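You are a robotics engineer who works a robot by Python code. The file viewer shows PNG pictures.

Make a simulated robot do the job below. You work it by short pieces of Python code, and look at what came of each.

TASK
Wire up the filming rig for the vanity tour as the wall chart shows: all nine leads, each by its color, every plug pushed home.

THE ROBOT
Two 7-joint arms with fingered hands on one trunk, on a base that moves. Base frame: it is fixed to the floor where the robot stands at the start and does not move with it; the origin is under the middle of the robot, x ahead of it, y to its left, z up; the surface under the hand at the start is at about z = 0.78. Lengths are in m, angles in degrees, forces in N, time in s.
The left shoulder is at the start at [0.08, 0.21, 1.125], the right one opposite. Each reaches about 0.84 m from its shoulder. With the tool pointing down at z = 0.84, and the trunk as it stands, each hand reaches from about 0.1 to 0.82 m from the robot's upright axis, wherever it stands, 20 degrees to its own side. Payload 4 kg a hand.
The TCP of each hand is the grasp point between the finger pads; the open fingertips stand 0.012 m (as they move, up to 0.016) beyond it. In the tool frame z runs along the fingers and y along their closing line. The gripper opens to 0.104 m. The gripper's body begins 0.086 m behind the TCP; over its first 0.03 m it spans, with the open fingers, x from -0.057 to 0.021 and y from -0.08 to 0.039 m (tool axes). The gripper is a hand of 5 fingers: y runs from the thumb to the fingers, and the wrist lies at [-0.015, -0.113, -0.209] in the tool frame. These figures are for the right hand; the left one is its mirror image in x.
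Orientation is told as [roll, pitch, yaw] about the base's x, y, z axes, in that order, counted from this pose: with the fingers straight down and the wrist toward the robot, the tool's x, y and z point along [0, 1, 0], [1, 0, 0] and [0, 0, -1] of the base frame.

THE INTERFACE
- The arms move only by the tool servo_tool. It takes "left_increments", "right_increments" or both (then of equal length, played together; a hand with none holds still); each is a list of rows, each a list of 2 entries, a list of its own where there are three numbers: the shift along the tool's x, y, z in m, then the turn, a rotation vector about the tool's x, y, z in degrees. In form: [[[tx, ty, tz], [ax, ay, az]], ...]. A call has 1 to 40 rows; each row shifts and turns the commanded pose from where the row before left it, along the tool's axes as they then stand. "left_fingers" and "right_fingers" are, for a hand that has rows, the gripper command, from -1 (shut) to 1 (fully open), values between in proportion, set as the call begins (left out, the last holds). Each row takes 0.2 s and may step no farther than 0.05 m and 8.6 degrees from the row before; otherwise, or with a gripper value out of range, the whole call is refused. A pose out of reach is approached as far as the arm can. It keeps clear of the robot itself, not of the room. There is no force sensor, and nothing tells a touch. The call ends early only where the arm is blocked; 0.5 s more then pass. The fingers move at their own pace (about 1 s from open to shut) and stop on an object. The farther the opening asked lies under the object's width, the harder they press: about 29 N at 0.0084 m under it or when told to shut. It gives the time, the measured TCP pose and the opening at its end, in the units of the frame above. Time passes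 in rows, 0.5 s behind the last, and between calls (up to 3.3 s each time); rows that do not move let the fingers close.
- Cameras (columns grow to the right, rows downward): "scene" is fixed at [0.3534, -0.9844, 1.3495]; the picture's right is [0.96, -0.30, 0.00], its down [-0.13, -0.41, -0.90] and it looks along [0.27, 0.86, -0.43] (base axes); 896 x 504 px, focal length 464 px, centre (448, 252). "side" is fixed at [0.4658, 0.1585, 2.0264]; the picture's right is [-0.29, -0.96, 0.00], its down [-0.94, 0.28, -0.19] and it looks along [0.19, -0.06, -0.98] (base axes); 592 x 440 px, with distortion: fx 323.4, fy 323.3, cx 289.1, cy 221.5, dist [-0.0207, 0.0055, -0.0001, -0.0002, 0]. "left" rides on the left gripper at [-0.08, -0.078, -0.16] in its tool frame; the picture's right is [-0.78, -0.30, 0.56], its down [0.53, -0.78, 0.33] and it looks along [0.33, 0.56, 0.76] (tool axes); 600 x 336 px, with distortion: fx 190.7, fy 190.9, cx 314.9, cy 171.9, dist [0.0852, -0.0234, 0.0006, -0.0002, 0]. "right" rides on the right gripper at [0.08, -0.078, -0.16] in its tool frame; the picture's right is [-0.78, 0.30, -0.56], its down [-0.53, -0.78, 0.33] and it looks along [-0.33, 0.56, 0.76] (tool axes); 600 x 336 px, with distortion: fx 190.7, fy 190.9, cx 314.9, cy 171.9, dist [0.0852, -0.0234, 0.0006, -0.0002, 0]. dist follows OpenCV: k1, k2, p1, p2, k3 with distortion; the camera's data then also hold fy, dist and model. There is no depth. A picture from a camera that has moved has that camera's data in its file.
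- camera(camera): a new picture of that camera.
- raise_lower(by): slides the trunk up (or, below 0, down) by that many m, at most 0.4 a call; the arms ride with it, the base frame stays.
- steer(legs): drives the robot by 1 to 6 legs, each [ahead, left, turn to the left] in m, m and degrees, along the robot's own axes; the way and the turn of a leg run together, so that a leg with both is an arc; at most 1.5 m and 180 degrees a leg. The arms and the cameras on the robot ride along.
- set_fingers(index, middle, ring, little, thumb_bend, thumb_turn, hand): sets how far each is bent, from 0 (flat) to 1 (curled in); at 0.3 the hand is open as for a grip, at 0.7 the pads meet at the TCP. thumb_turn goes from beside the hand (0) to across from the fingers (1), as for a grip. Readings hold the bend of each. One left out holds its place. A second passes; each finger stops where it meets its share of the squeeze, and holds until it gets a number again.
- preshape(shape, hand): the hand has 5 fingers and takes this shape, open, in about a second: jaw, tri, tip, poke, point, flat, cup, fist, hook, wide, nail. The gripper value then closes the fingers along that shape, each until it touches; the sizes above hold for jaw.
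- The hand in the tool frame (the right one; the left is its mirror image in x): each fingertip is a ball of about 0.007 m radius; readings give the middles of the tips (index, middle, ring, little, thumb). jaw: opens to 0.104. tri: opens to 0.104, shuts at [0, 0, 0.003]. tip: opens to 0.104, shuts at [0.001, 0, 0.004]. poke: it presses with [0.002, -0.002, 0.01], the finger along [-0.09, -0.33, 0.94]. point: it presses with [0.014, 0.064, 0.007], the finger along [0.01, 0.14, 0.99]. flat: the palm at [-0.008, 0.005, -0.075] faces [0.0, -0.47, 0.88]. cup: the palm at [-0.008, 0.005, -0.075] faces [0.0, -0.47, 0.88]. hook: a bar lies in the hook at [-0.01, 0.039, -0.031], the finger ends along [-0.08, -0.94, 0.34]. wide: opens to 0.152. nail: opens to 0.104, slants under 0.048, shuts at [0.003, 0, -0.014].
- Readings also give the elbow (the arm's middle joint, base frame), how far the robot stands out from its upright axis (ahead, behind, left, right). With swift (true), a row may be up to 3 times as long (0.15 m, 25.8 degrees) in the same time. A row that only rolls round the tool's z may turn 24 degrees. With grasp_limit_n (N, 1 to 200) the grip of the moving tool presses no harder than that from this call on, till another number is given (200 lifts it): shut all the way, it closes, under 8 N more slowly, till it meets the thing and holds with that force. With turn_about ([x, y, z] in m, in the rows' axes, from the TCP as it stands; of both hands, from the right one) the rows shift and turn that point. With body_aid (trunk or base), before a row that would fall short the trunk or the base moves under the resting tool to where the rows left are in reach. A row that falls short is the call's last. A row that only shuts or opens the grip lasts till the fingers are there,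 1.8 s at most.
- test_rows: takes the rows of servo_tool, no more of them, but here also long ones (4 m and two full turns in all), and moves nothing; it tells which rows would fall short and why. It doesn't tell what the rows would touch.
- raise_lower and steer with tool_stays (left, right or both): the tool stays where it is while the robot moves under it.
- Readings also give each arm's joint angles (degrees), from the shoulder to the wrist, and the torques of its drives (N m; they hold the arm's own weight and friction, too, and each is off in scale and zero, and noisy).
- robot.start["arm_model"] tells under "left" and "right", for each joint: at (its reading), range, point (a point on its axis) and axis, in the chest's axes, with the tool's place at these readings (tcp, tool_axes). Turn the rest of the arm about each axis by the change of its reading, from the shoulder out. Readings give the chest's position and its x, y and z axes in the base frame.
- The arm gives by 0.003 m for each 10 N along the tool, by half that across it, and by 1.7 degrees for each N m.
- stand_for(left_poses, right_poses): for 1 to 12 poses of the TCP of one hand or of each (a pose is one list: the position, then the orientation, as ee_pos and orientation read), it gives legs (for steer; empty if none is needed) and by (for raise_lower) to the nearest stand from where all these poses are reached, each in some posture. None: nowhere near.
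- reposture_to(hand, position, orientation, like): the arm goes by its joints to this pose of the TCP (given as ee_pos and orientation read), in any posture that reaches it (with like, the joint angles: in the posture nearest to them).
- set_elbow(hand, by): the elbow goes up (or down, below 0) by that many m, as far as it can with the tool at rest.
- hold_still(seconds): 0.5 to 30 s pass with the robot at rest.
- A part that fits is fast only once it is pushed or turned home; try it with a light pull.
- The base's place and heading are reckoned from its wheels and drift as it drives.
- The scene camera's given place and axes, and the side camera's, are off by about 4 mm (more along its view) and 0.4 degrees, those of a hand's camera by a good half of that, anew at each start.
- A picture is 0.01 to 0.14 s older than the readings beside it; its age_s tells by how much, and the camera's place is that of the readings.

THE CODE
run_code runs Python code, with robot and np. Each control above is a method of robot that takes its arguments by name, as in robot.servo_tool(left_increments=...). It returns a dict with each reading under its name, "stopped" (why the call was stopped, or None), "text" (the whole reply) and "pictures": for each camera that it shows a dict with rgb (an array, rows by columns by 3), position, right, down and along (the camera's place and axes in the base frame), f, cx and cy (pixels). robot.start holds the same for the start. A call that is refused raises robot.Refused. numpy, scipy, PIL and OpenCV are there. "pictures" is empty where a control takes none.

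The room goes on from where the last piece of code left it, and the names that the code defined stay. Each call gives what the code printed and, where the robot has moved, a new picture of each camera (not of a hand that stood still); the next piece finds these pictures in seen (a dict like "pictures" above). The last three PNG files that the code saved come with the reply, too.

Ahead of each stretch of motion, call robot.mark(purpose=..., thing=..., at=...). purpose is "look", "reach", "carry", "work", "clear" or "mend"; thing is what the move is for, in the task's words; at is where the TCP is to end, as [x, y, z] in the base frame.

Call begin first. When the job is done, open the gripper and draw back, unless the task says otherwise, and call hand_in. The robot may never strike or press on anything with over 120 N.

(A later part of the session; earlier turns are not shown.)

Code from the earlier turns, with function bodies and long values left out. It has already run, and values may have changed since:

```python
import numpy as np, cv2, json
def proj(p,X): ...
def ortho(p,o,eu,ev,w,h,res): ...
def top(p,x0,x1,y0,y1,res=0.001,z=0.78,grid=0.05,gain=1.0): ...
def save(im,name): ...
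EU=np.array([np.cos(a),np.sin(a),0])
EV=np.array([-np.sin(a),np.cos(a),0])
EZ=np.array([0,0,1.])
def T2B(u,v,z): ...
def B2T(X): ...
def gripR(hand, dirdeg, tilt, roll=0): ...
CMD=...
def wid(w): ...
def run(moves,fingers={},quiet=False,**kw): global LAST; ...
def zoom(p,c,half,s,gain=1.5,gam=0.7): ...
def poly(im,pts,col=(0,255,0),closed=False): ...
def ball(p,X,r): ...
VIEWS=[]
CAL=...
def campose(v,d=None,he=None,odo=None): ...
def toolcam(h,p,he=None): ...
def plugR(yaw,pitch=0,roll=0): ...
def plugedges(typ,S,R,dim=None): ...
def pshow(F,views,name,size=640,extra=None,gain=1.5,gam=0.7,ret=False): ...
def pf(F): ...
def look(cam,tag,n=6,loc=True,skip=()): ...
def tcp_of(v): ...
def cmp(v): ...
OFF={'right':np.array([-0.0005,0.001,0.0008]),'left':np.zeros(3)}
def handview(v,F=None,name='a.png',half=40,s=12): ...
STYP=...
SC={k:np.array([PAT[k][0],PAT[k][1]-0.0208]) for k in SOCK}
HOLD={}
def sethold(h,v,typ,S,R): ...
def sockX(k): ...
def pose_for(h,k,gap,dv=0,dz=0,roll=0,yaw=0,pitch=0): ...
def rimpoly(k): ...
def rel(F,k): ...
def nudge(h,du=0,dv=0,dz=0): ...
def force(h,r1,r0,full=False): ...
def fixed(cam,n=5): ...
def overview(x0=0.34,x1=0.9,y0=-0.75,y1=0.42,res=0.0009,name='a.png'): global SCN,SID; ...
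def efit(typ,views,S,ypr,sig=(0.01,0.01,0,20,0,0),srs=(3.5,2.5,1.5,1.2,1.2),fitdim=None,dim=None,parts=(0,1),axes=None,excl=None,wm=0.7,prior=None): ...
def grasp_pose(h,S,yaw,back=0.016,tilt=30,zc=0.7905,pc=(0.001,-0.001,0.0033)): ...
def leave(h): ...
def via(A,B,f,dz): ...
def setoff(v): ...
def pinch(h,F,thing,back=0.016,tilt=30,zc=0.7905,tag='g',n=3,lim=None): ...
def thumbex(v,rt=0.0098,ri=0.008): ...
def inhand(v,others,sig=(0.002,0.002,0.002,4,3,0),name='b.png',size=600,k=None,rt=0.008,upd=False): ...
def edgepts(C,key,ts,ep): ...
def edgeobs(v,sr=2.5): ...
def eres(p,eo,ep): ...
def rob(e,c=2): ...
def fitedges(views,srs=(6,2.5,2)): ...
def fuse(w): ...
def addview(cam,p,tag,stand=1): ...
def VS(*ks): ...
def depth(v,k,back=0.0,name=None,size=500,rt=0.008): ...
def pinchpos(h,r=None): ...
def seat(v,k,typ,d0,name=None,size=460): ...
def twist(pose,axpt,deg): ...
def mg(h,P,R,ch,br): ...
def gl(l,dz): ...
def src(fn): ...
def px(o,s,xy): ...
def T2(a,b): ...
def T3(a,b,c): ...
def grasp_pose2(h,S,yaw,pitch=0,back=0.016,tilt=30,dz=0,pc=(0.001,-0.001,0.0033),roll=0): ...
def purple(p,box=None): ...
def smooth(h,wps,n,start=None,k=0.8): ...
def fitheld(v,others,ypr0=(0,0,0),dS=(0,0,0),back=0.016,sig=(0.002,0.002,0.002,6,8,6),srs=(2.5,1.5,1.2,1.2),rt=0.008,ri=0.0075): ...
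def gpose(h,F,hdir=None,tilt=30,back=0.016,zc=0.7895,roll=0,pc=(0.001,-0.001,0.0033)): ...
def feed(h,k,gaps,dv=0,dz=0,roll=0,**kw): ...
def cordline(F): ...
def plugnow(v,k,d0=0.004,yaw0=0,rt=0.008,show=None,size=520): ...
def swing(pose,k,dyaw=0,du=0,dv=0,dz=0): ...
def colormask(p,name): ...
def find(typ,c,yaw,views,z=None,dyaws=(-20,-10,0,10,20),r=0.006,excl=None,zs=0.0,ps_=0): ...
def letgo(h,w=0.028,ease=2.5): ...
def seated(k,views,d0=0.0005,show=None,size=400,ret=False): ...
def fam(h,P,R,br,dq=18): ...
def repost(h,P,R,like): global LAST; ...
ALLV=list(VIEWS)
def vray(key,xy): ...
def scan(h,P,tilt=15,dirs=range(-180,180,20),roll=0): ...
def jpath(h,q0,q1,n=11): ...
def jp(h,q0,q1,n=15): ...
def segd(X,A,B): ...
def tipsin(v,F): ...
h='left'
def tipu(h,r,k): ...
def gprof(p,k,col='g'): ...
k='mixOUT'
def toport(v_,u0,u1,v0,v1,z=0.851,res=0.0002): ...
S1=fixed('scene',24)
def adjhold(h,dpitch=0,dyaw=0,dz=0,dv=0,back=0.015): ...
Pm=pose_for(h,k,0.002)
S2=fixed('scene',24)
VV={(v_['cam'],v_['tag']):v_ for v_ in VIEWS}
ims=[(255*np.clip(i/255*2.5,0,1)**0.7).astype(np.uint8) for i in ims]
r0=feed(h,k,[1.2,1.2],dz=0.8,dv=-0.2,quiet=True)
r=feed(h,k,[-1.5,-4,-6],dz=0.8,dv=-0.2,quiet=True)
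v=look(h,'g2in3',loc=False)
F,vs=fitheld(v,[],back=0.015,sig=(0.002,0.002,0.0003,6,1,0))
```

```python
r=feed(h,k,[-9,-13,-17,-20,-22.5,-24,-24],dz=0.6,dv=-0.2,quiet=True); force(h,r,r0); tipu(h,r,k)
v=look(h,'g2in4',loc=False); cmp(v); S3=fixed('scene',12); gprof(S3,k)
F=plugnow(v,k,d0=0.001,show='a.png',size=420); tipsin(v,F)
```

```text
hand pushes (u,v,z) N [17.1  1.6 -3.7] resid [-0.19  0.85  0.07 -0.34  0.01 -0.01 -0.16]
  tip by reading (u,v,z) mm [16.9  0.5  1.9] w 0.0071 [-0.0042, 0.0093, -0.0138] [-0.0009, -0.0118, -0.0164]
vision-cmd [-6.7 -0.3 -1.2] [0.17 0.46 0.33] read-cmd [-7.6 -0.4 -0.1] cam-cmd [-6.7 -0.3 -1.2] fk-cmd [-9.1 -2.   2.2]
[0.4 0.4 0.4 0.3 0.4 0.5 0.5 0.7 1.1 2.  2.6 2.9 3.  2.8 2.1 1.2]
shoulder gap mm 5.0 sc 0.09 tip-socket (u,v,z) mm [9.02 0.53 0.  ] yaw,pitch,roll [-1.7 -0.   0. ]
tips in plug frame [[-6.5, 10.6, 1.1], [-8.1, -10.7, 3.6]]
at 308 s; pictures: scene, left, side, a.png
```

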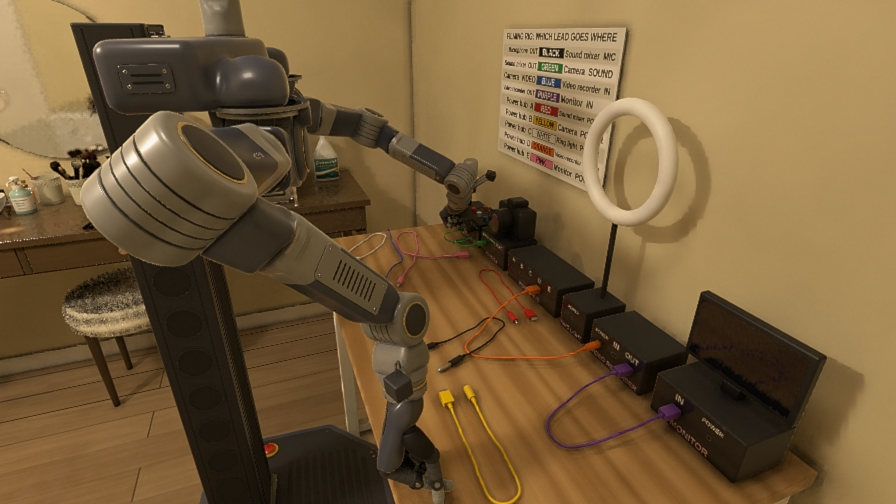

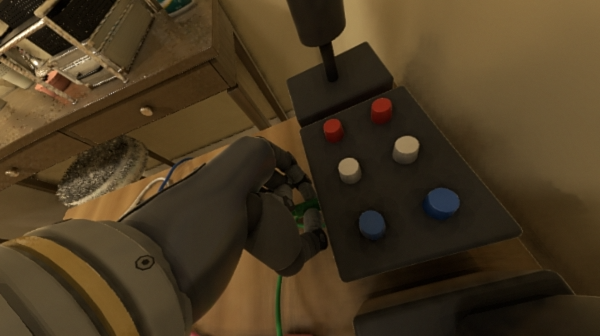

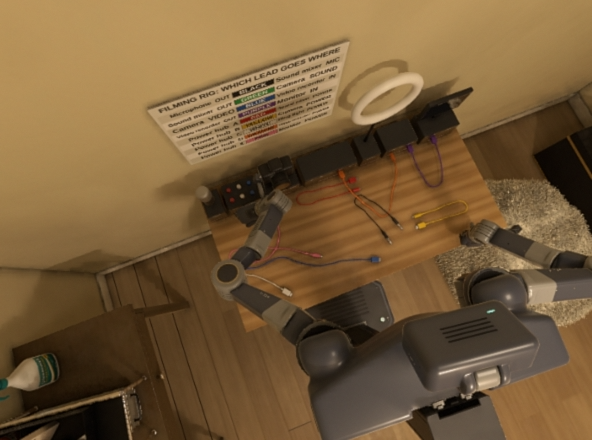

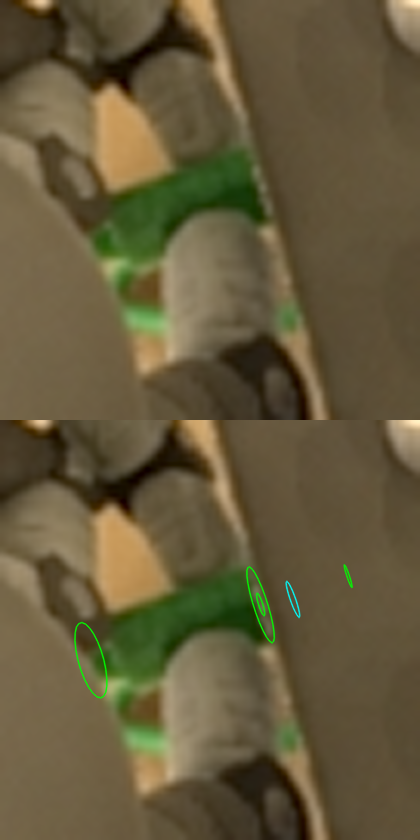

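```python
r=feed(h,k,[-18,-13,-10.5,-10.5],dz=0.6,dv=-0.2,quiet=True); force(h,r,r0); tipu(h,r,k)
v=look(h,'g2pull',loc=False)
def plugnow(v,k,d0=0.004,yaw0=0,rt=0.008,show=None,size=420):
    h=v['cam']; typ=STYP[k]; best_=None; C=B2T(campose(v)['position'])
    tx=thumbex(v,rt); tc=toolcam(h,v['raw']); ip=np.array(v['read'][h+'_fingertips'][0]); b=ball(tc,ip,0.0075); cc=b.mean(0); rr=np.linalg.norm(b-cc,axis=1).mean()
    umax=CAL['uf']-max(0,C[0]-CAL['uf'])*0.036/(C[2]-0.851)-0.002
    p=campose(v); A_,B_=proj(p,np.array([T2B(umax,SC[k][0]+s,0.8183) for s in (-0.02,0.02)])); nn=np.array([-(B_-A_)[1],(B_-A_)[0]]); nn*=np.sign((proj(p,sockX(k)+0.01*EU)[0]-A_)@nn)
    ex=lambda uv,X: tx(uv,X)|(np.linalg.norm(uv-cc,axis=1)<rr)|((uv-A_)@nn>0)
    for d in (d0-0.002,d0,d0+0.003):
        for y in (yaw0-6,yaw0,yaw0+6):
            for dv in (-0.0015,0.0015):
                R=plugR(CAL['ang']+y,0,0); S=sockX(k)+dv*EV-d*R[:,0]
                F=efit(typ,[(h,p)],S,[CAL['ang']+y,0,0],sig=(0.003,0.002,0,6,0,0),srs=(2,1.2,1.2),axes=[EU,EV,EZ],parts=(0,),excl={h:ex})
                F['q']=sum(w.sum() for _,w in F['pts'])/(0.2+F['sc'])
                if best_ is None or F['q']>best_['q']: best_=F
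    F=best_; print('shoulder gap mm %.1f +- %.1f'%(-B2T(F['S']-sockX(k))[0]*1e3,F['sd'][0]*1e3),'sc',F['sc'],end=' '); rel(F,k)
    if show: pshow(F,[(h,p)],show,size,extra=[rimpoly(k)],gain=2.2)
    return F
F=plugnow(v,k,d0=0.001,show='a.png')
VV={(v_['cam'],v_['tag']):v_ for v_ in VIEWS}; SCN=fixed('scene',10); SID=fixed('side',10)
save(np.hstack([top(p,0.66,0.84,-0.26,-0.10,0.0004,z=0.787,grid=0.02,gain=1.6) for p in (SID,SCN,campose(VV[('left','g2h')]),campose(VV[('left','g1h')]))]),'b.png')
```

```text
hand pushes (u,v,z) N [-3.   0.5 -1.2] resid [ 0.18  0.34 -0.15  0.15  0.05 -0.02  0.06]
  tip by reading (u,v,z) mm [13.8 -1.2  2.5] w 0.0066 [-0.0042, 0.0093, -0.0138] [-0.0034, -0.0136, -0.0149]
shoulder gap mm 1.0 +- 3.0 sc 0.07 tip-socket (u,v,z) mm [13.05  0.61  0.  ] yaw,pitch,roll [ 1. -0.  0.]
at 309 s; pictures: scene, left, side, a.png, b.png
```

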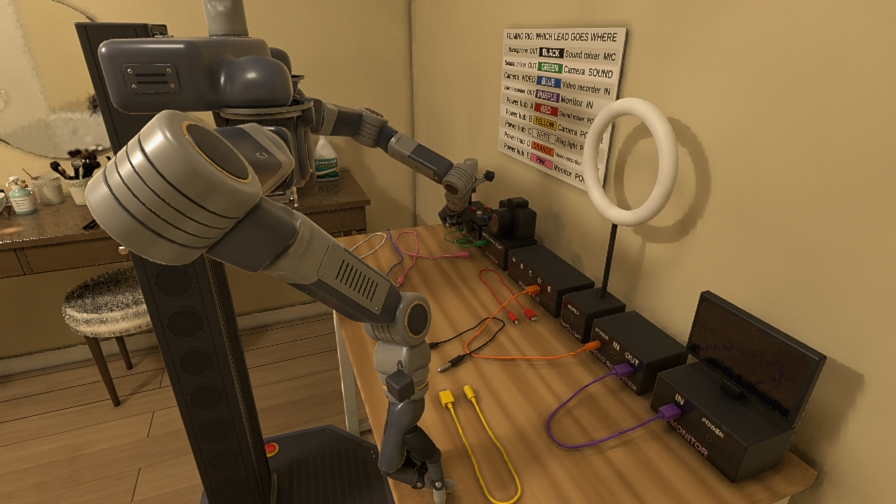

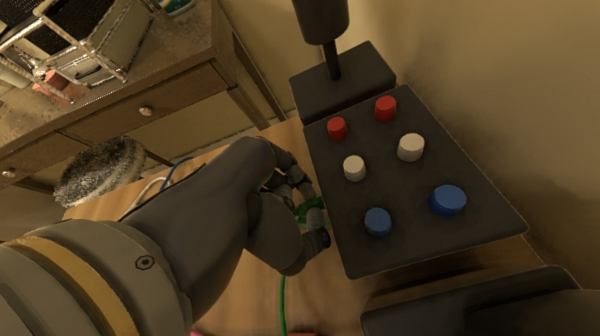

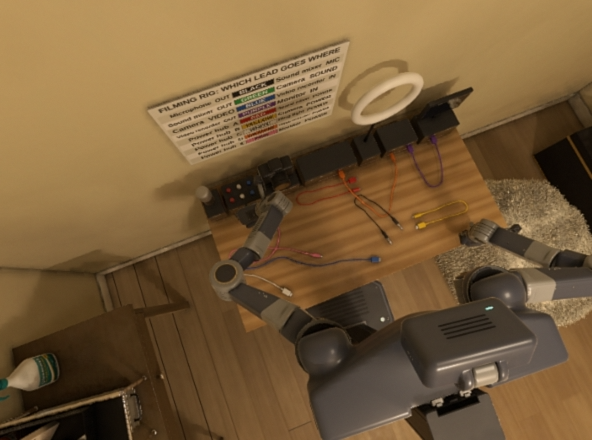

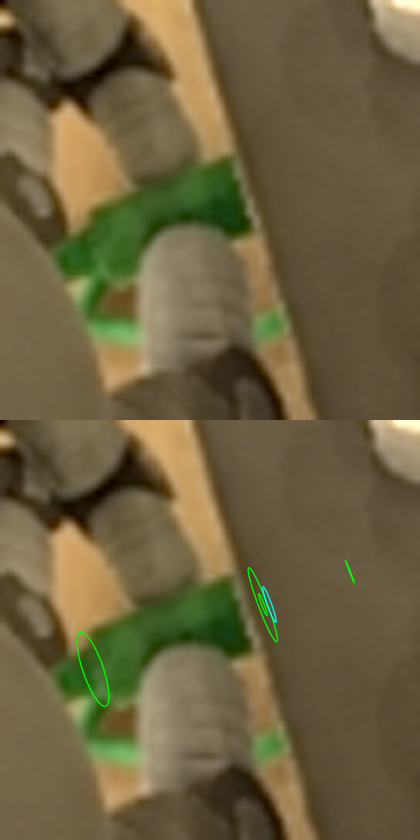

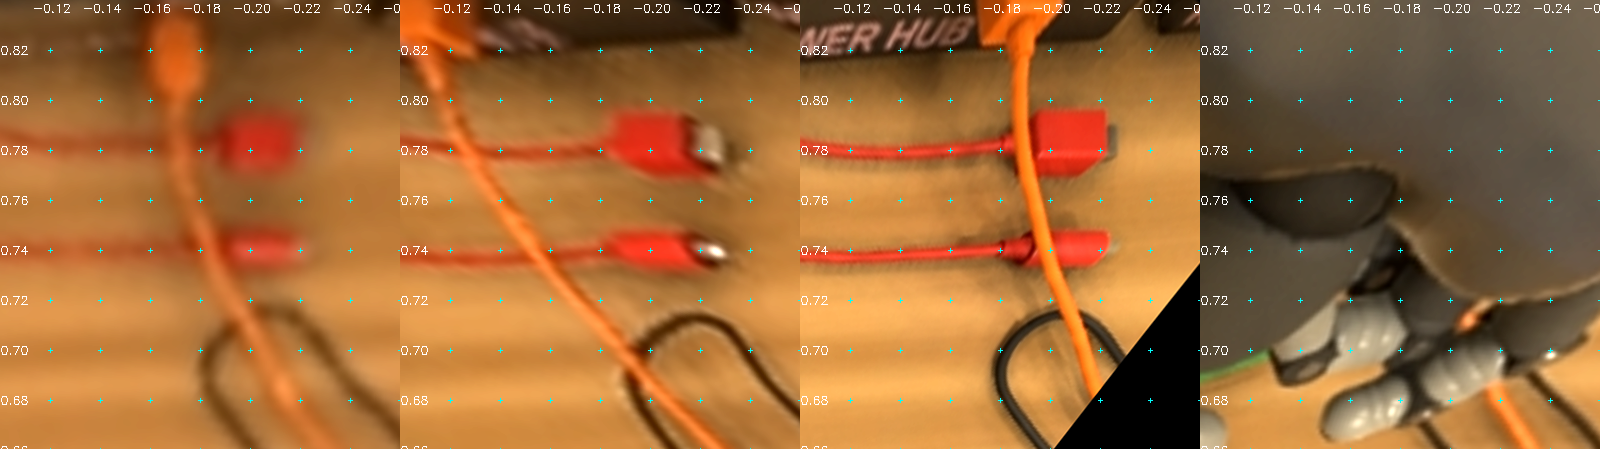

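```python
save(np.hstack([top(p,0.52,0.84,-0.08,0.20,0.0006,z=0.783,grid=0.02,gain=1.8) for p in (SCN,campose(VV[('left','g2g')]),campose(VV[('left','g1s')]))]),'b.png')
ch=np.array(r['chest position'])
for P_,d in (([0.765,-0.005,0.775],5),([0.70,0.03,0.775],15),([0.63,0.06,0.775],20)):
    print(mg(h,np.array(P_),gripR(h,d,8),ch,1))
```

```text
25[44, -102, 89, -22]
21[62, -101, 93, -4]
21[80, -97, 91, 11]
at 309 s; pictures: b.png
```

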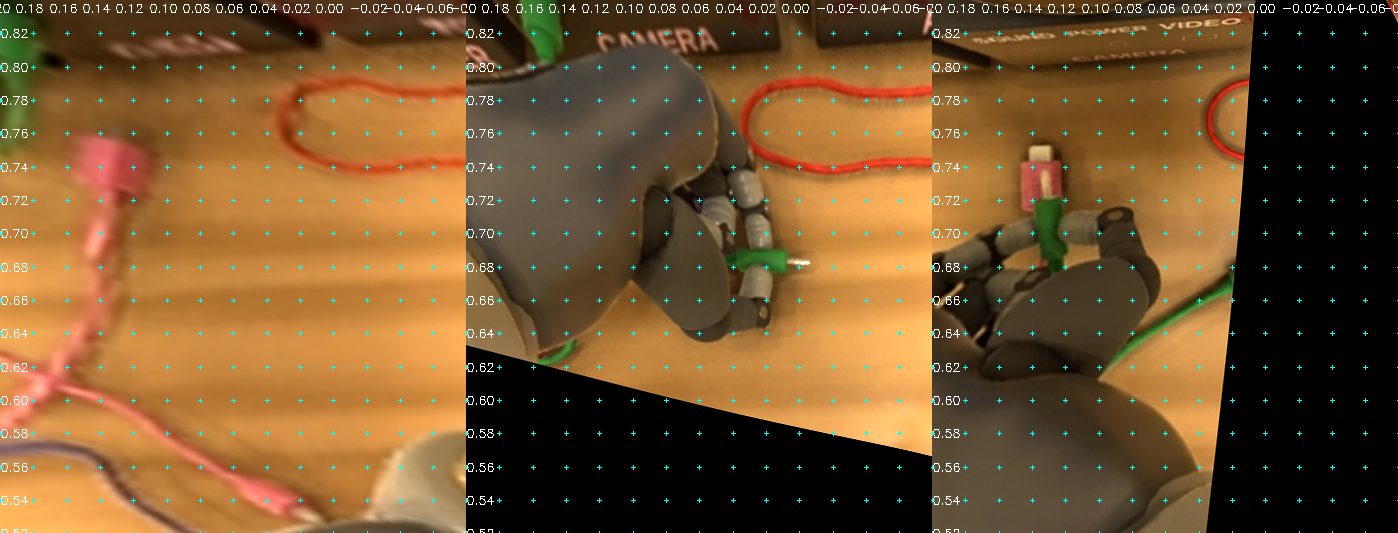

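```python
P,R=nudge(h,3)
robot.mark(purpose='clear',thing='green plug in mixer OUT',at=(P-0.012*EU+[0,0,0.025]).tolist())
r=run({h:[(P,R)]*2},{h:wid(0.028)},quiet=True)
Rh=gripR(h,8,8); Ph=np.array([0.766,0.008,0.81])-Rh@np.array([0,0.039,-0.002])
robot.mark(purpose='reach',thing='red lead, bend of the cord',at=(Ph-[0,0,0.022]).tolist())
W=[(P-0.012*EU+[0,0,0.028],R),(np.array([0.745,0.19,0.852]),gripR(h,5,14)),(np.array([0.74,0.07,0.85]),gripR(h,6,10)),(Ph,Rh)]
ps=smooth(h,W,13,k=0.6)
r=run({h:ps},{h:wid(0.064)})
v=look(h,'hook'); cmp(v)
P_,R_=tcp_of(v); print(np.round(np.array(r['left_fingertips'])@R_.T+P_,4))
SCN=fixed('scene',10)
seated('mixOUT',[('scene',SCN),(h,campose(v))],show='b.png',size=300)
```

```text
left t 313.2 stop None pos [ 0.7709 -0.0299  0.8074] err mm [-0.8  0.7 -0.6] rot err [ 0.21 -0.07 -0.1 ] w 0.0636
   q [-11.4, 74.5, -104.7, 40.4, -112.3, 99.0, -23.2] elbow [0.5915, 0.0903, 1.1231] chest [0.2251, -0.0849, 1.1986] tips [0.0, 0.0392, -0.0023] [0.0001, -0.0403, -0.0027]
no labels
vision-cmd [-0.1  0.6 -1.7] [ 0.26 -0.03 -0.14] read-cmd [-0.8  0.7 -0.6] cam-cmd [-0.1  0.6 -1.7] fk-cmd [-2.  -2.   1.7]
[[ 0.7659  0.0087  0.8088]
 [ 0.7558 -0.0352  0.8519]
 [ 0.7411 -0.0417  0.8574]
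 [ 0.7289 -0.0437  0.8628]
 [ 0.7766 -0.07    0.8088]]
mixOUT shoulder gap mm -0.3 +- 0.9 sc 0.26 tip-socket (u,v,z) mm [14.32  0.16  0.24] yaw,pitch,roll [-0.  -0.6 -0. ]
at 313 s; pictures: scene, left, side, b.png
```

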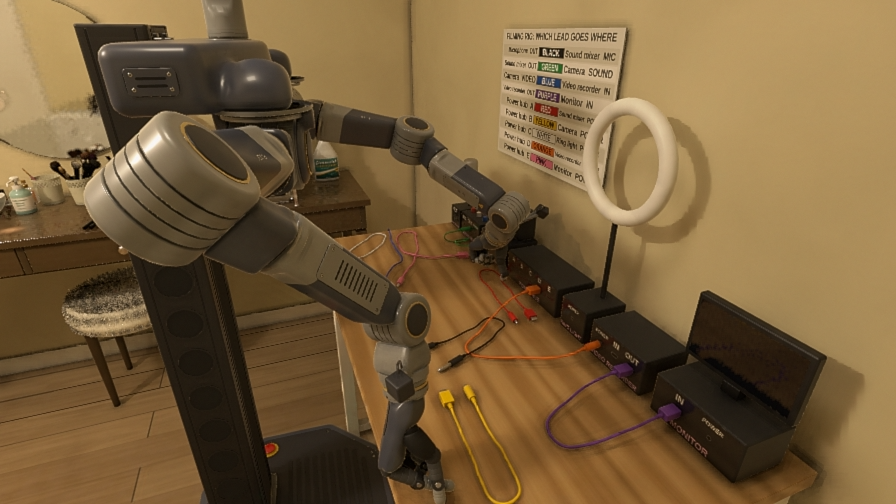

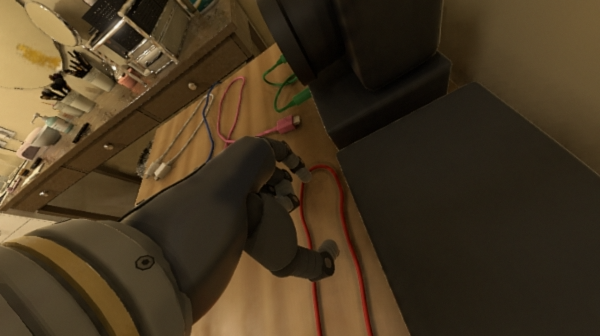

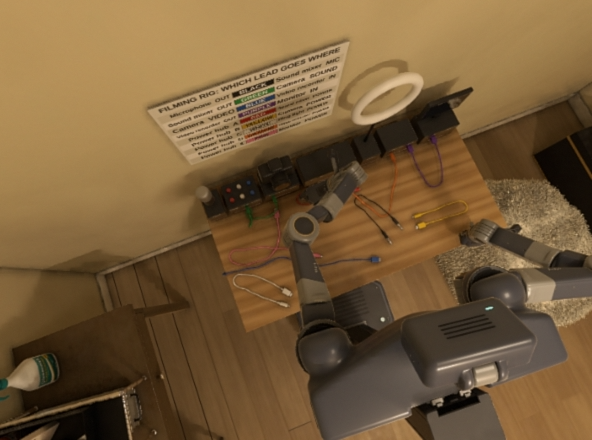

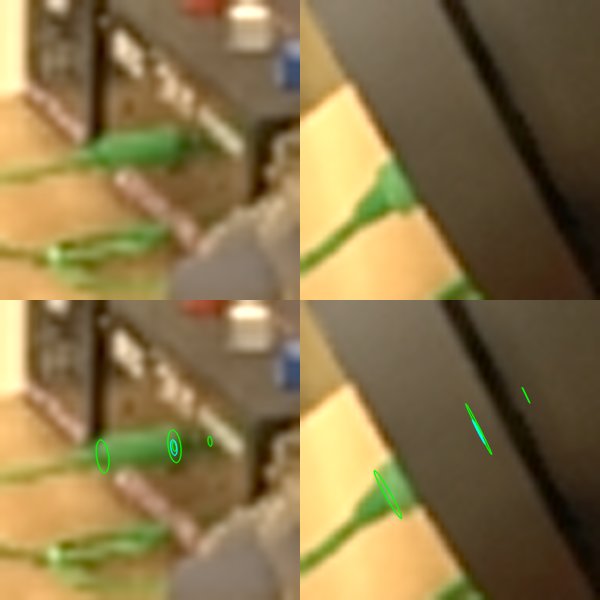

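```python
IT=np.array([0,0.0392,-0.0023]); off=np.array([0,0.0005,-0.0015])
def ipose(p,d,tl=8,ro=-7): R=gripR(h,d,tl,ro); return np.array(p)-R@IT-off,R
dn=smooth(h,[ipose([0.764,0.008,0.7882],8)],3)
dr=smooth(h,[ipose([0.745,0.028,0.7882],12),ipose([0.69,0.05,0.7882],20),ipose([0.635,0.066,0.7882],26)],10,start=dn[-1],k=0.6)
robot.mark(purpose='work',thing='draw the red lead out from under the orange cord',at=dr[-1][0].tolist())
r=run({h:dn+dr})
overview(0.45,0.85,-0.35,0.30,0.0006)
```

```text
left t 316.1 stop None pos [0.6535 0.0287 0.792 ] err mm [ 1.  -1.7 -0.2] rot err [ 0.04 -0.09 -0.19] w 0.0637
   q [12.8, 70.3, -105.9, 78.2, -110.1, 101.9, 10.2] elbow [0.5752, 0.2103, 1.1034] chest [0.2249, -0.0845, 1.1986] tips [-0.0006, 0.038, -0.0009] [0.0001, -0.0403, -0.0027]
at 316 s; pictures: scene, left, side, a.png
```

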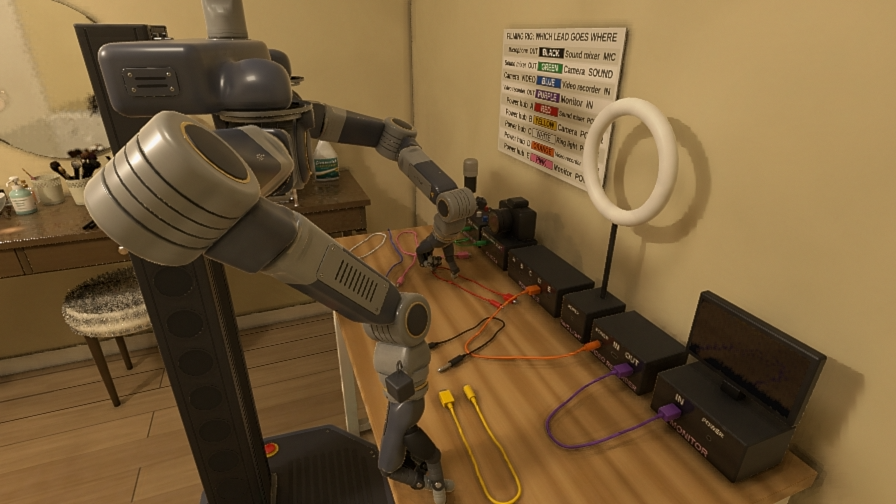

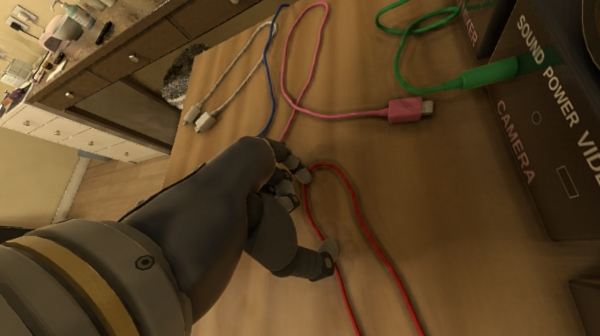

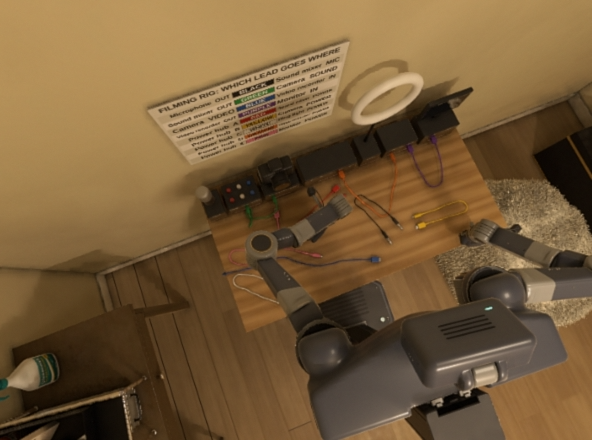

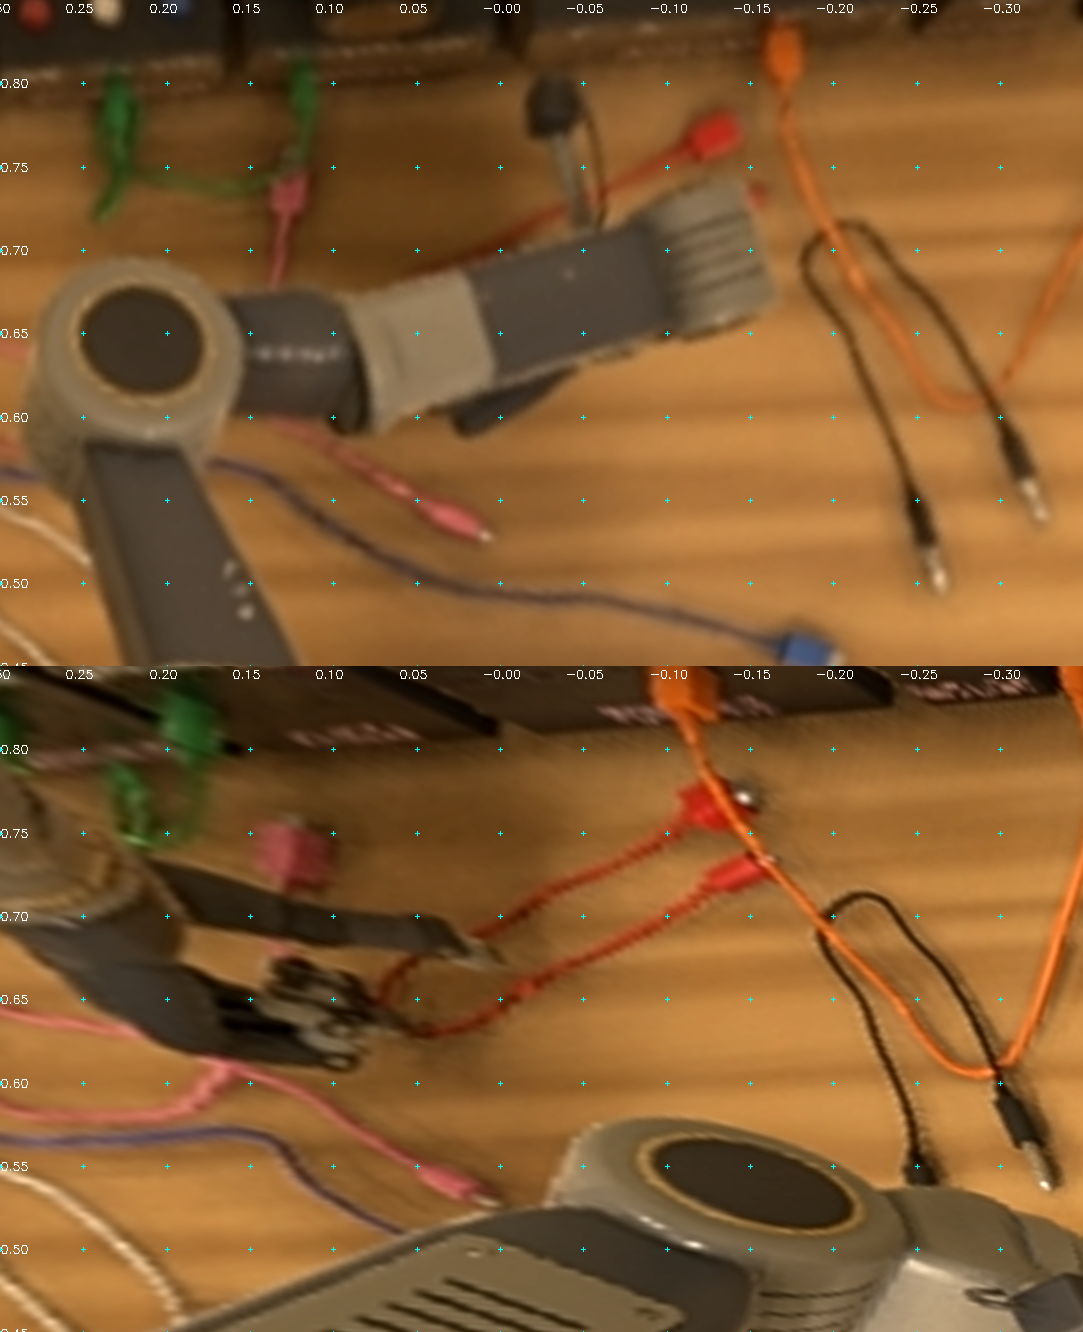

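```python
VV={(v_['cam'],v_['tag']):v_ for v_ in VIEWS}
def fprofile(v_,x=None,res=0.0002):
    h_=v_['cam']; tc=dict(toolcam(h_,v_['raw'])); tc['rgb']=v_['raw']['rgb']; sx=1 if h_=='right' else -1
    x=np.array(v_['read'][h_+'_fingertips'])[[0,4],0].mean() if x is None else x
    im=ortho(tc,[x,-0.07,-0.09],[0,1,0],[0,0,1],700,550,res); im=(255*np.clip(im/255*2.2,0,1)**0.7).astype(np.uint8).copy()
    for y in np.arange(-0.06,0.07,0.01):
        cv2.putText(im,'%d'%round(y*1e3),(int((y+0.07)/res)-10,545),0,0.4,(255,255,255),1)
        for z in np.arange(-0.08,0.02,0.01): cv2.drawMarker(im,(int(round((y+0.07)/res)),int(round((z+0.09)/res))),(0,255,255),0,5,1)
    for z in np.arange(-0.08,0.02,0.01): cv2.putText(im,'%d'%round(z*1e3),(0,int((z+0.09)/res)+4),0,0.4,(255,255,255),1)
    for t in np.array(v_['read'][h_+'_fingertips'])[[0,4]]: cv2.circle(im,(int(round((t[1]+0.07)/res)),int(round((t[2]+0.09)/res))),35,(0,255,0),1)
    return im
save(np.hstack([fprofile(VV[('left','g2g')]),fprofile(VV[('right','D20')])]),'a.png')
```

```text
at 316 s; pictures: a.png
```

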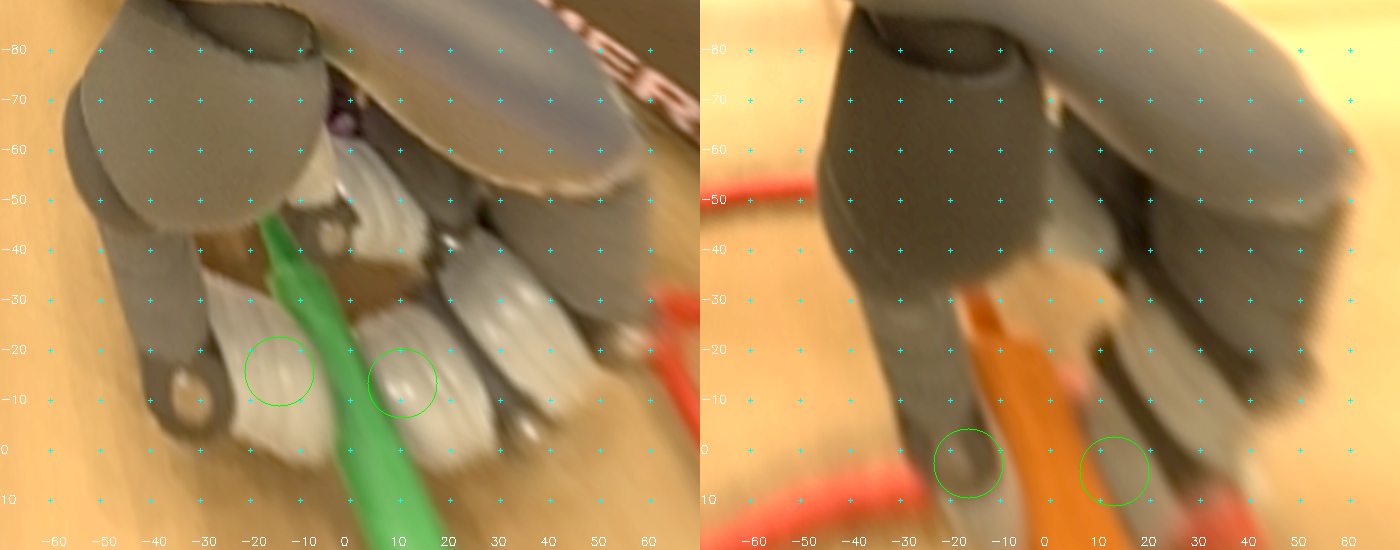

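```python
vs=[('scene',SCN),('side',SID)]
RU=find('usb',(0.773,-0.14),-63,vs,dyaws=(-8,0,8),r=0.004); pf(RU)
RD=find('dc',(0.735,-0.155),-65,vs,dyaws=(-8,0,8),r=0.004); pf(RD)
save(np.hstack([pshow(RU,vs,None,260,ret=True),pshow(RD,vs,None,260,ret=True)]),'a.png')
for hh in ('left','right'):
    P,R=gpose(hh,RU,tilt=27,back=0.015,zc=0.790); print(hh,mg(hh,P,R,ch,1))
for t in ['hov1','down1','grip1','D20','p1h','p1g','p1b','p1in','p1in2','p1in3','p1pull']:
    w=VV.get(('right',t)) or [x for x in ALLV if x['tag']==t and x['cam']=='right'][0]; rd=w['read']; print(t,rd['clock'],rd['right_width'],rd['right_fingertips'][0],rd['right_fingertips'][4],np.round(B2T(w['cmd'][0]),4),rd['right_orientation'])
```

```text
usb S [ 0.774  -0.1413  0.7867] ypr [-64.   0.   0.] dim [28.  18.8 11.2  9.  12.   4.2] sd [0.8  0.78 0.  ] [3. 0. 0.] 0.29
dc S [ 0.7318 -0.1569  0.787 ] ypr [-65.2   0.    0. ] dim [28.  11.8 11.8  9.   5.5  5.5] sd [0.91 1.25 0.  ] [3.2 0.  0. ] 0.27
left 15[79, -148, 52, -24]
right --
hov1 29.5 0.0317 [0.0018, 0.0138, 0.002] [0.001, -0.0224, 0.0016] [ 0.621  -0.2888  0.812 ] [29.8, 0.0, -104.6]
down1 30.8 0.038 [0.0002, 0.0265, 0.0044] [0.0012, -0.0263, 0.0029] [ 0.6211 -0.2942  0.7892] [29.8, 0.2, -104.4]
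grip1 32.3 0.013 [0.0014, 0.0113, 0.0037] [0.0009, -0.0159, 0.0026] [ 0.6217 -0.2923  0.7917] [29.7, 0.2, -104.4]
D20 34.8 0.0147 [0.0004, 0.0127, 0.0043] [0.0015, -0.0164, 0.0027] [ 0.7636 -0.2228  0.8229] [29.9, -0.2, -86.3]
p1h 192.8 0.0358 [0.0003, 0.025, 0.0044] [0.0001, -0.026, 0.003] [ 0.6919 -0.5445  0.8172] [22.8, -0.1, -61.9]
p1g 195.3 0.0123 [0.0005, 0.0129, 0.0038] [0.0009, -0.015, 0.0027] [ 0.6942 -0.5431  0.7909] [22.7, 0.1, -59.9]
p1b 197.0 0.0127 [0.0005, 0.0129, 0.0038] [0.0009, -0.0164, 0.003] [ 0.7566 -0.523   0.8234] [22.5, 0.0, -86.2]
p1in 198.6 0.0132 [-0.0001, 0.0124, 0.0041] [0.0008, -0.0142, 0.0026] [ 0.7913 -0.5235  0.8237] [22.4, 0.0, -88.2]
p1in2 199.7 0.0119 [0.0012, 0.0134, 0.0036] [-0.0032, -0.0141, 0.0024] [ 0.8008 -0.5227  0.8229] [22.1, -0.1, -88.6]
p1in3 200.8 0.0122 [0.0012, 0.0134, 0.0036] [-0.0013, -0.0135, 0.002] [ 0.8027 -0.521   0.8229] [22.1, -0.1, -93.0]
p1pull 201.6 0.0123 [0.0012, 0.0134, 0.0036] [0.0012, -0.0142, 0.0015] [ 0.7937 -0.5216  0.8235] [22.5, -0.1, -92.6]
at 316 s; pictures: a.png
```

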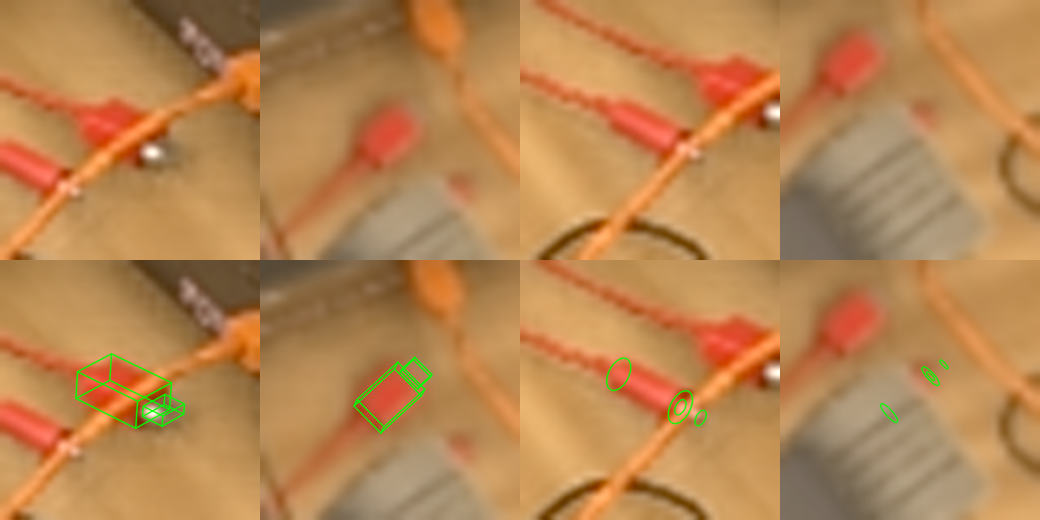

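```python
OFF[h]=np.array([-0.0002,-0.0003,-0.0013])
Pg,Rg=gpose(h,RU,tilt=27,back=0.015,zc=0.790)
robot.mark(purpose='reach',thing='red lead, USB plug',at=Pg.tolist())
P,R=CMD[h]
r=run({h:smooth(h,[(P+[0.004,-0.008,0.025],R),(np.array([0.705,-0.05,0.845]),gripR(h,-20,20))],8,k=0.6)},quiet=True)
r=robot.preshape(shape='tip',hand=h)
r=run({h:smooth(h,[(Pg+[-0.008,0.004,0.04],Rg),(Pg+[0,0,0.026],Rg)],8,k=0.6)},{h:wid(0.034)})
v=look(h,'ruh'); cmp(v); SCN=fixed('scene',8)
RU=efit('usb',[(h,campose(v))],RU['S'],RU['ypr'],sig=(0.004,0.004,0.0,6,0,0),excl={h:thumbex(v,0.008)}); pf(RU); tipsin(v,RU)
handview(v,RU,'a.png',45,7)
```

```text
left t 322.2 stop None pos [ 0.7674 -0.1259  0.8192] err mm [-0.1 -1.  -0.6] rot err [ 0.14  0.18 -0.17] w 0.0351
   q [3.2, 85.3, -127.9, 82.7, -146.6, 55.1, -28.3] elbow [0.5983, 0.1599, 1.1846] chest [0.2249, -0.0845, 1.1991] tips [-0.0002, 0.0247, 0.0043] [-0.0008, -0.0252, 0.0032]
loc left ruh ['mixPOW', 'camSND', 'camPOW', 'camVID', 'D', 'E', 'ring', 'nRing'] rms 0.06 d [-0.2  0.6 -0.6] [ 0.01  0.   -0.03] sd [0.27 0.19 0.21]
vision-cmd [-0.  -0.5 -2.5] [ 0.15  0.14 -0.14] read-cmd [-0.1 -1.  -0.6] cam-cmd [ 0.2 -1.  -2. ] fk-cmd [-0.4 -2.   2.3]
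usb S [ 0.7742 -0.1409  0.7867] ypr [-63.5   0.    0. ] dim [28.  18.8 11.2  9.  12.   4.2] sd [0.18 0.16 0.  ] [0.8 0.  0. ] 0.19
tips in plug frame [[-14.5, 25.5, 26.8], [-15.0, -24.4, 28.1]]
at 322 s; pictures: scene, left, side, a.png
```

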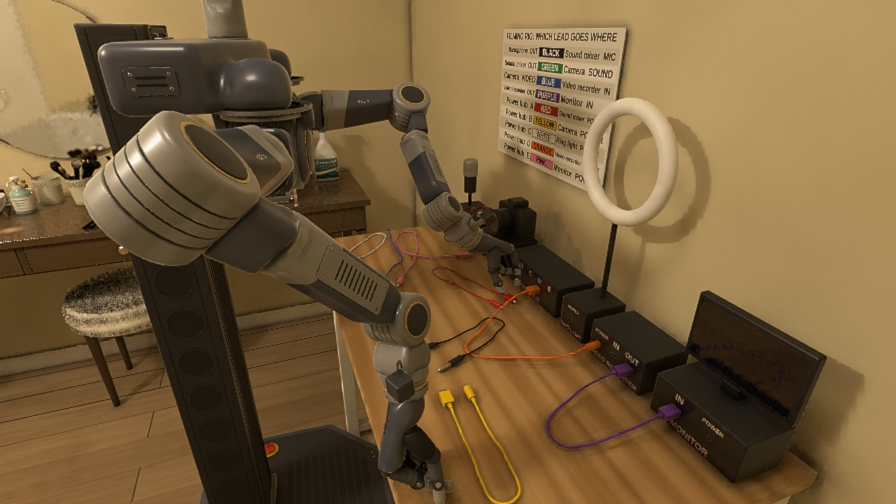

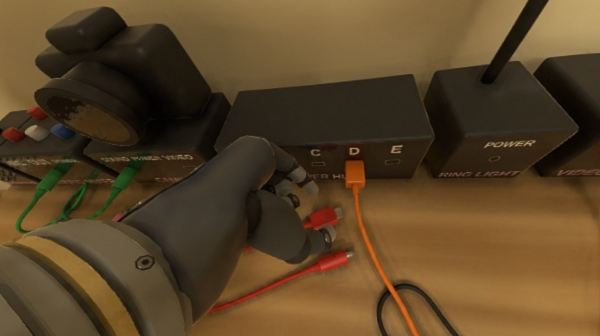

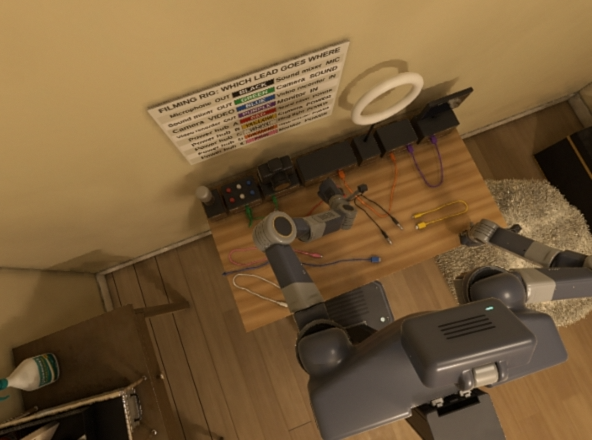

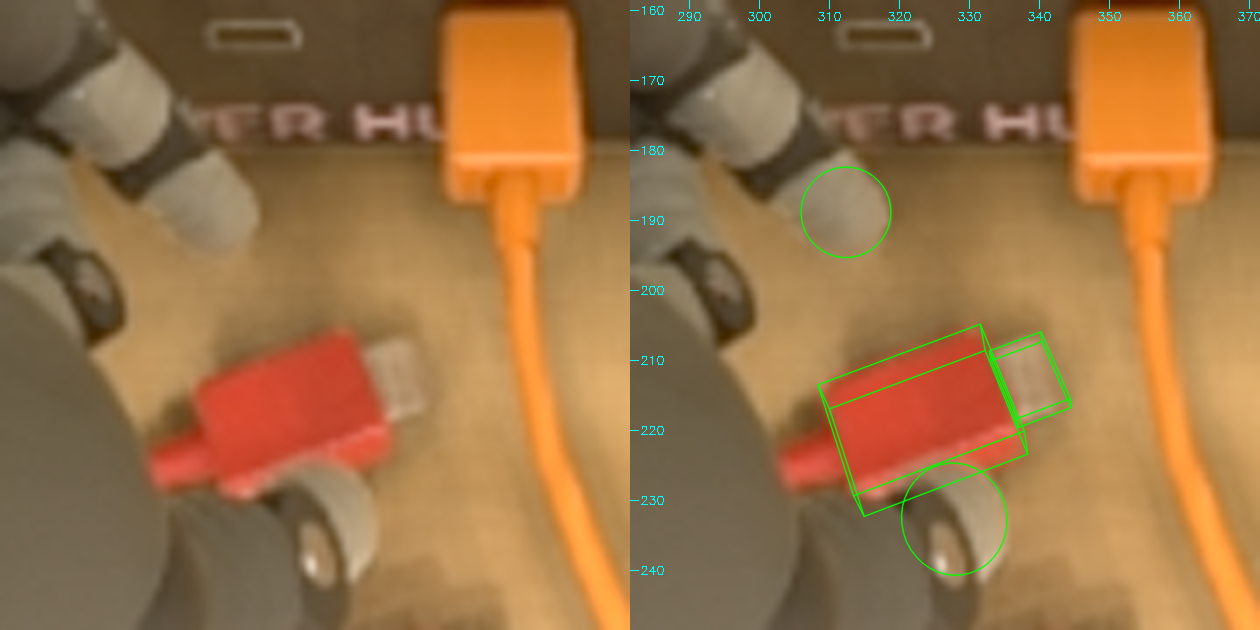

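```python
setoff(v)
Pg,Rg=gpose(h,RU,tilt=27,back=0.015,zc=0.7893,pc=(0.0006,-0.0012,0.0035)); print(Pg-CMD[h][0])
r=run({h:smooth(h,[(Pg,Rg)],3)},quiet=True)
r=run({h:[(Pg,Rg)]*2},{h:-1},grasp_limit_n=22)
v=look(h,'rug'); cmp(v)
F=efit('usb',[(h,campose(v))],RU['S'],RU['ypr'],sig=(0.004,0.004,0.0005,6,3,4),excl={h:thumbex(v,0.008)}); pf(F); tipsin(v,F)
handview(v,F,'a.png',45,6)
```

```text
[ 0.0002  0.0004 -0.0251]
left t 324.9 stop None pos [ 0.7686 -0.1248  0.7938] err mm [ 0.9 -0.3 -0.9] rot err [ 0.22 -0.   -0.06] w 0.0149
   q [2.1, 81.5, -129.1, 79.2, -149.2, 54.3, -26.6] elbow [0.6005, 0.1554, 1.1668] chest [0.225, -0.0846, 1.1991] tips [-0.0017, 0.0139, 0.0028] [0.0004, -0.0134, 0.0026]
loc left rug ['mixPOW', 'camSND', 'camPOW', 'camVID', 'C', 'D', 'E', 'ring', 'nRing'] rms 0.12 d [-0.5  0.8 -0.9] [-0.04  0.02 -0.06] sd [0.23 0.14 0.2 ]
vision-cmd [-0.   0.2 -2.9] [ 0.22  0.09 -0.11] read-cmd [ 0.9 -0.3 -0.9] cam-cmd [ 0.5 -0.4 -2. ] fk-cmd [-0.9 -1.7  1.1]
usb S [ 0.7748 -0.1405  0.7867] ypr [-66.4  -1.4  -0. ] dim [28.  18.8 11.2  9.  12.   4.2] sd [0.29 0.22 0.48] [1.1 2.2 3.5] 0.34
tips in plug frame [[-15.6, 13.9, 2.9], [-16.2, -13.5, 2.1]]
at 325 s; pictures: scene, left, side, a.png
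```

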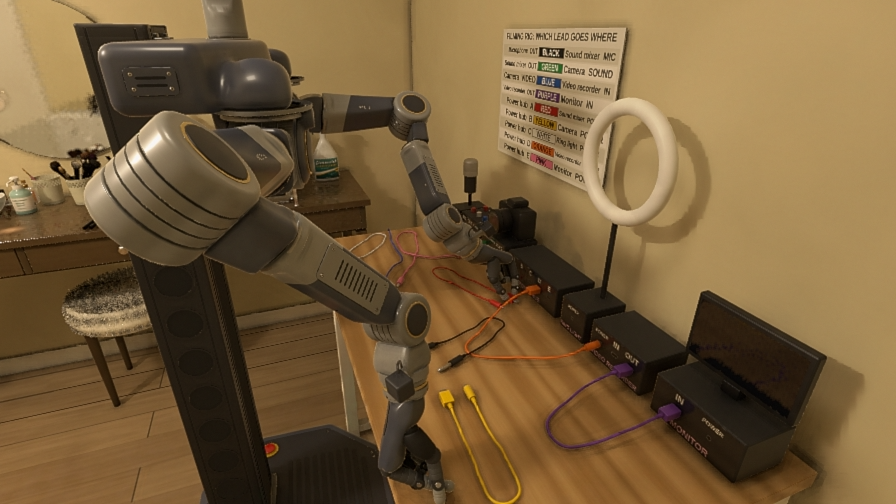

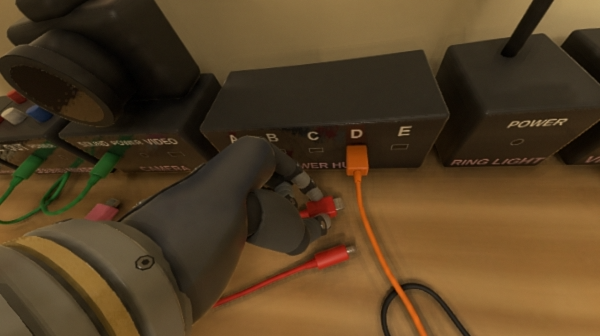

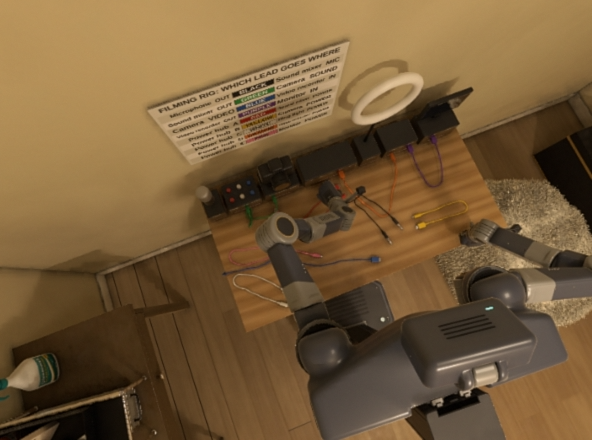

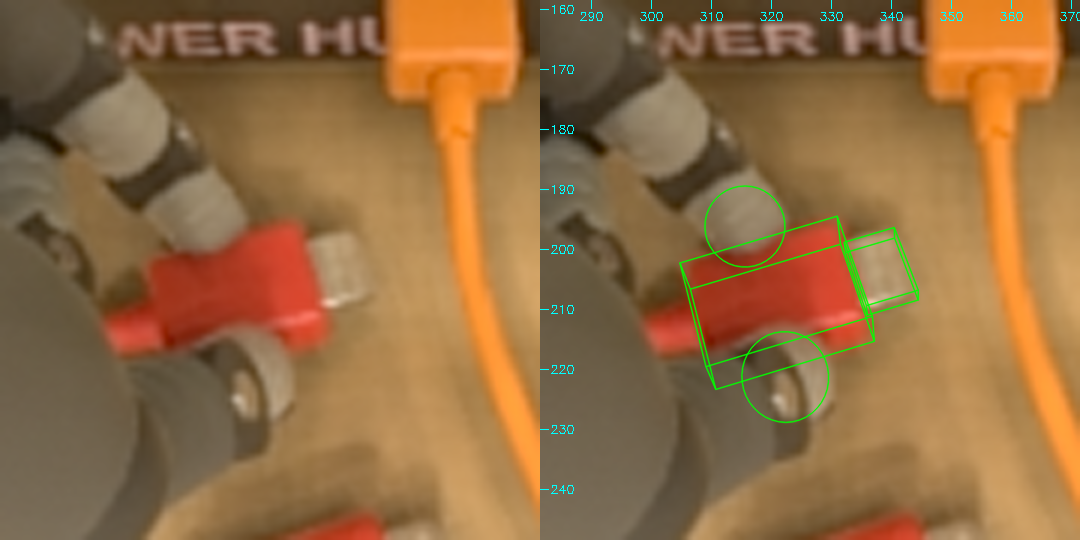

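```python
F=efit('usb',[(h,campose(v))],np.r_[F['S'][:2],0.7866],[F['ypr'][0],0,0],sig=(0.004,0.004,0.0,6,0,0),excl={h:thumbex(v,0.008)})
sethold(h,v,'usb',F['S'],F['R']); k='A'
P,R=CMD[h]; E=pose_for(h,k,0.025)
robot.mark(purpose='carry',thing='red USB plug to hub A',at=pose_for(h,k,-0.009)[0].tolist())
ps=smooth(h,[(P+[-0.004,0.004,0.02],R),(np.array([0.748,-0.075,0.828]),gripR(h,-25,27)),E],12,k=0.7)
r=run({h:ps})
v=look(h,'rus'); cmp(v); SCN=fixed('scene',12)
F,vs=fitheld(v,[('scene',SCN)],back=0.015,sig=(0.002,0.002,0.0007,6,4,4)); pf(F); rel(F,k); tipsin(v,F)
pshow(F,vs,'a.png',480,extra=[rimpoly(k)])
```

```text
left t 328.6 stop None pos [ 0.7646 -0.0428  0.8249] err mm [ 1.5  0.3 -1.1] rot err [ 0.18  0.09 -0.12] w 0.015
   q [-10.6, 76.2, -111.2, 56.0, -119.6, 99.0, 0.5] elbow [0.5945, 0.0931, 1.1327] chest [0.2251, -0.0849, 1.1991] tips [-0.0017, 0.0139, 0.0028] [-0.0012, -0.0126, 0.0025]
loc left rus ['A', 'B', 'C'] rms 0.07 d [-1.   0.  -1.1] [ 0.    0.04 -0.01] sd [0.3  0.28 0.34]
vision-cmd [ 0.4 -0.  -3.4] [ 0.23  0.14 -0.14] read-cmd [ 1.5  0.3 -1.1] cam-cmd [ 1.5 -0.  -2.3] fk-cmd [ 0.1 -1.8  1.6]
usb S [ 0.7825 -0.0398  0.8177] ypr [ 7.8  0.  -0.8] dim [28.  18.8 11.2  9.  12.   4.2] sd [0.19 0.31 0.54] [1.1 1.8 3.2] 0.38
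tip-socket (u,v,z) mm [-23.13   2.47  -0.62] yaw,pitch,roll [ 3.4  0.  -0.8]
tips in plug frame [[-16.4, 13.1, 3.5], [-17.0, -13.4, 3.0]]
at 329 s; pictures: scene, left, side, a.png
```

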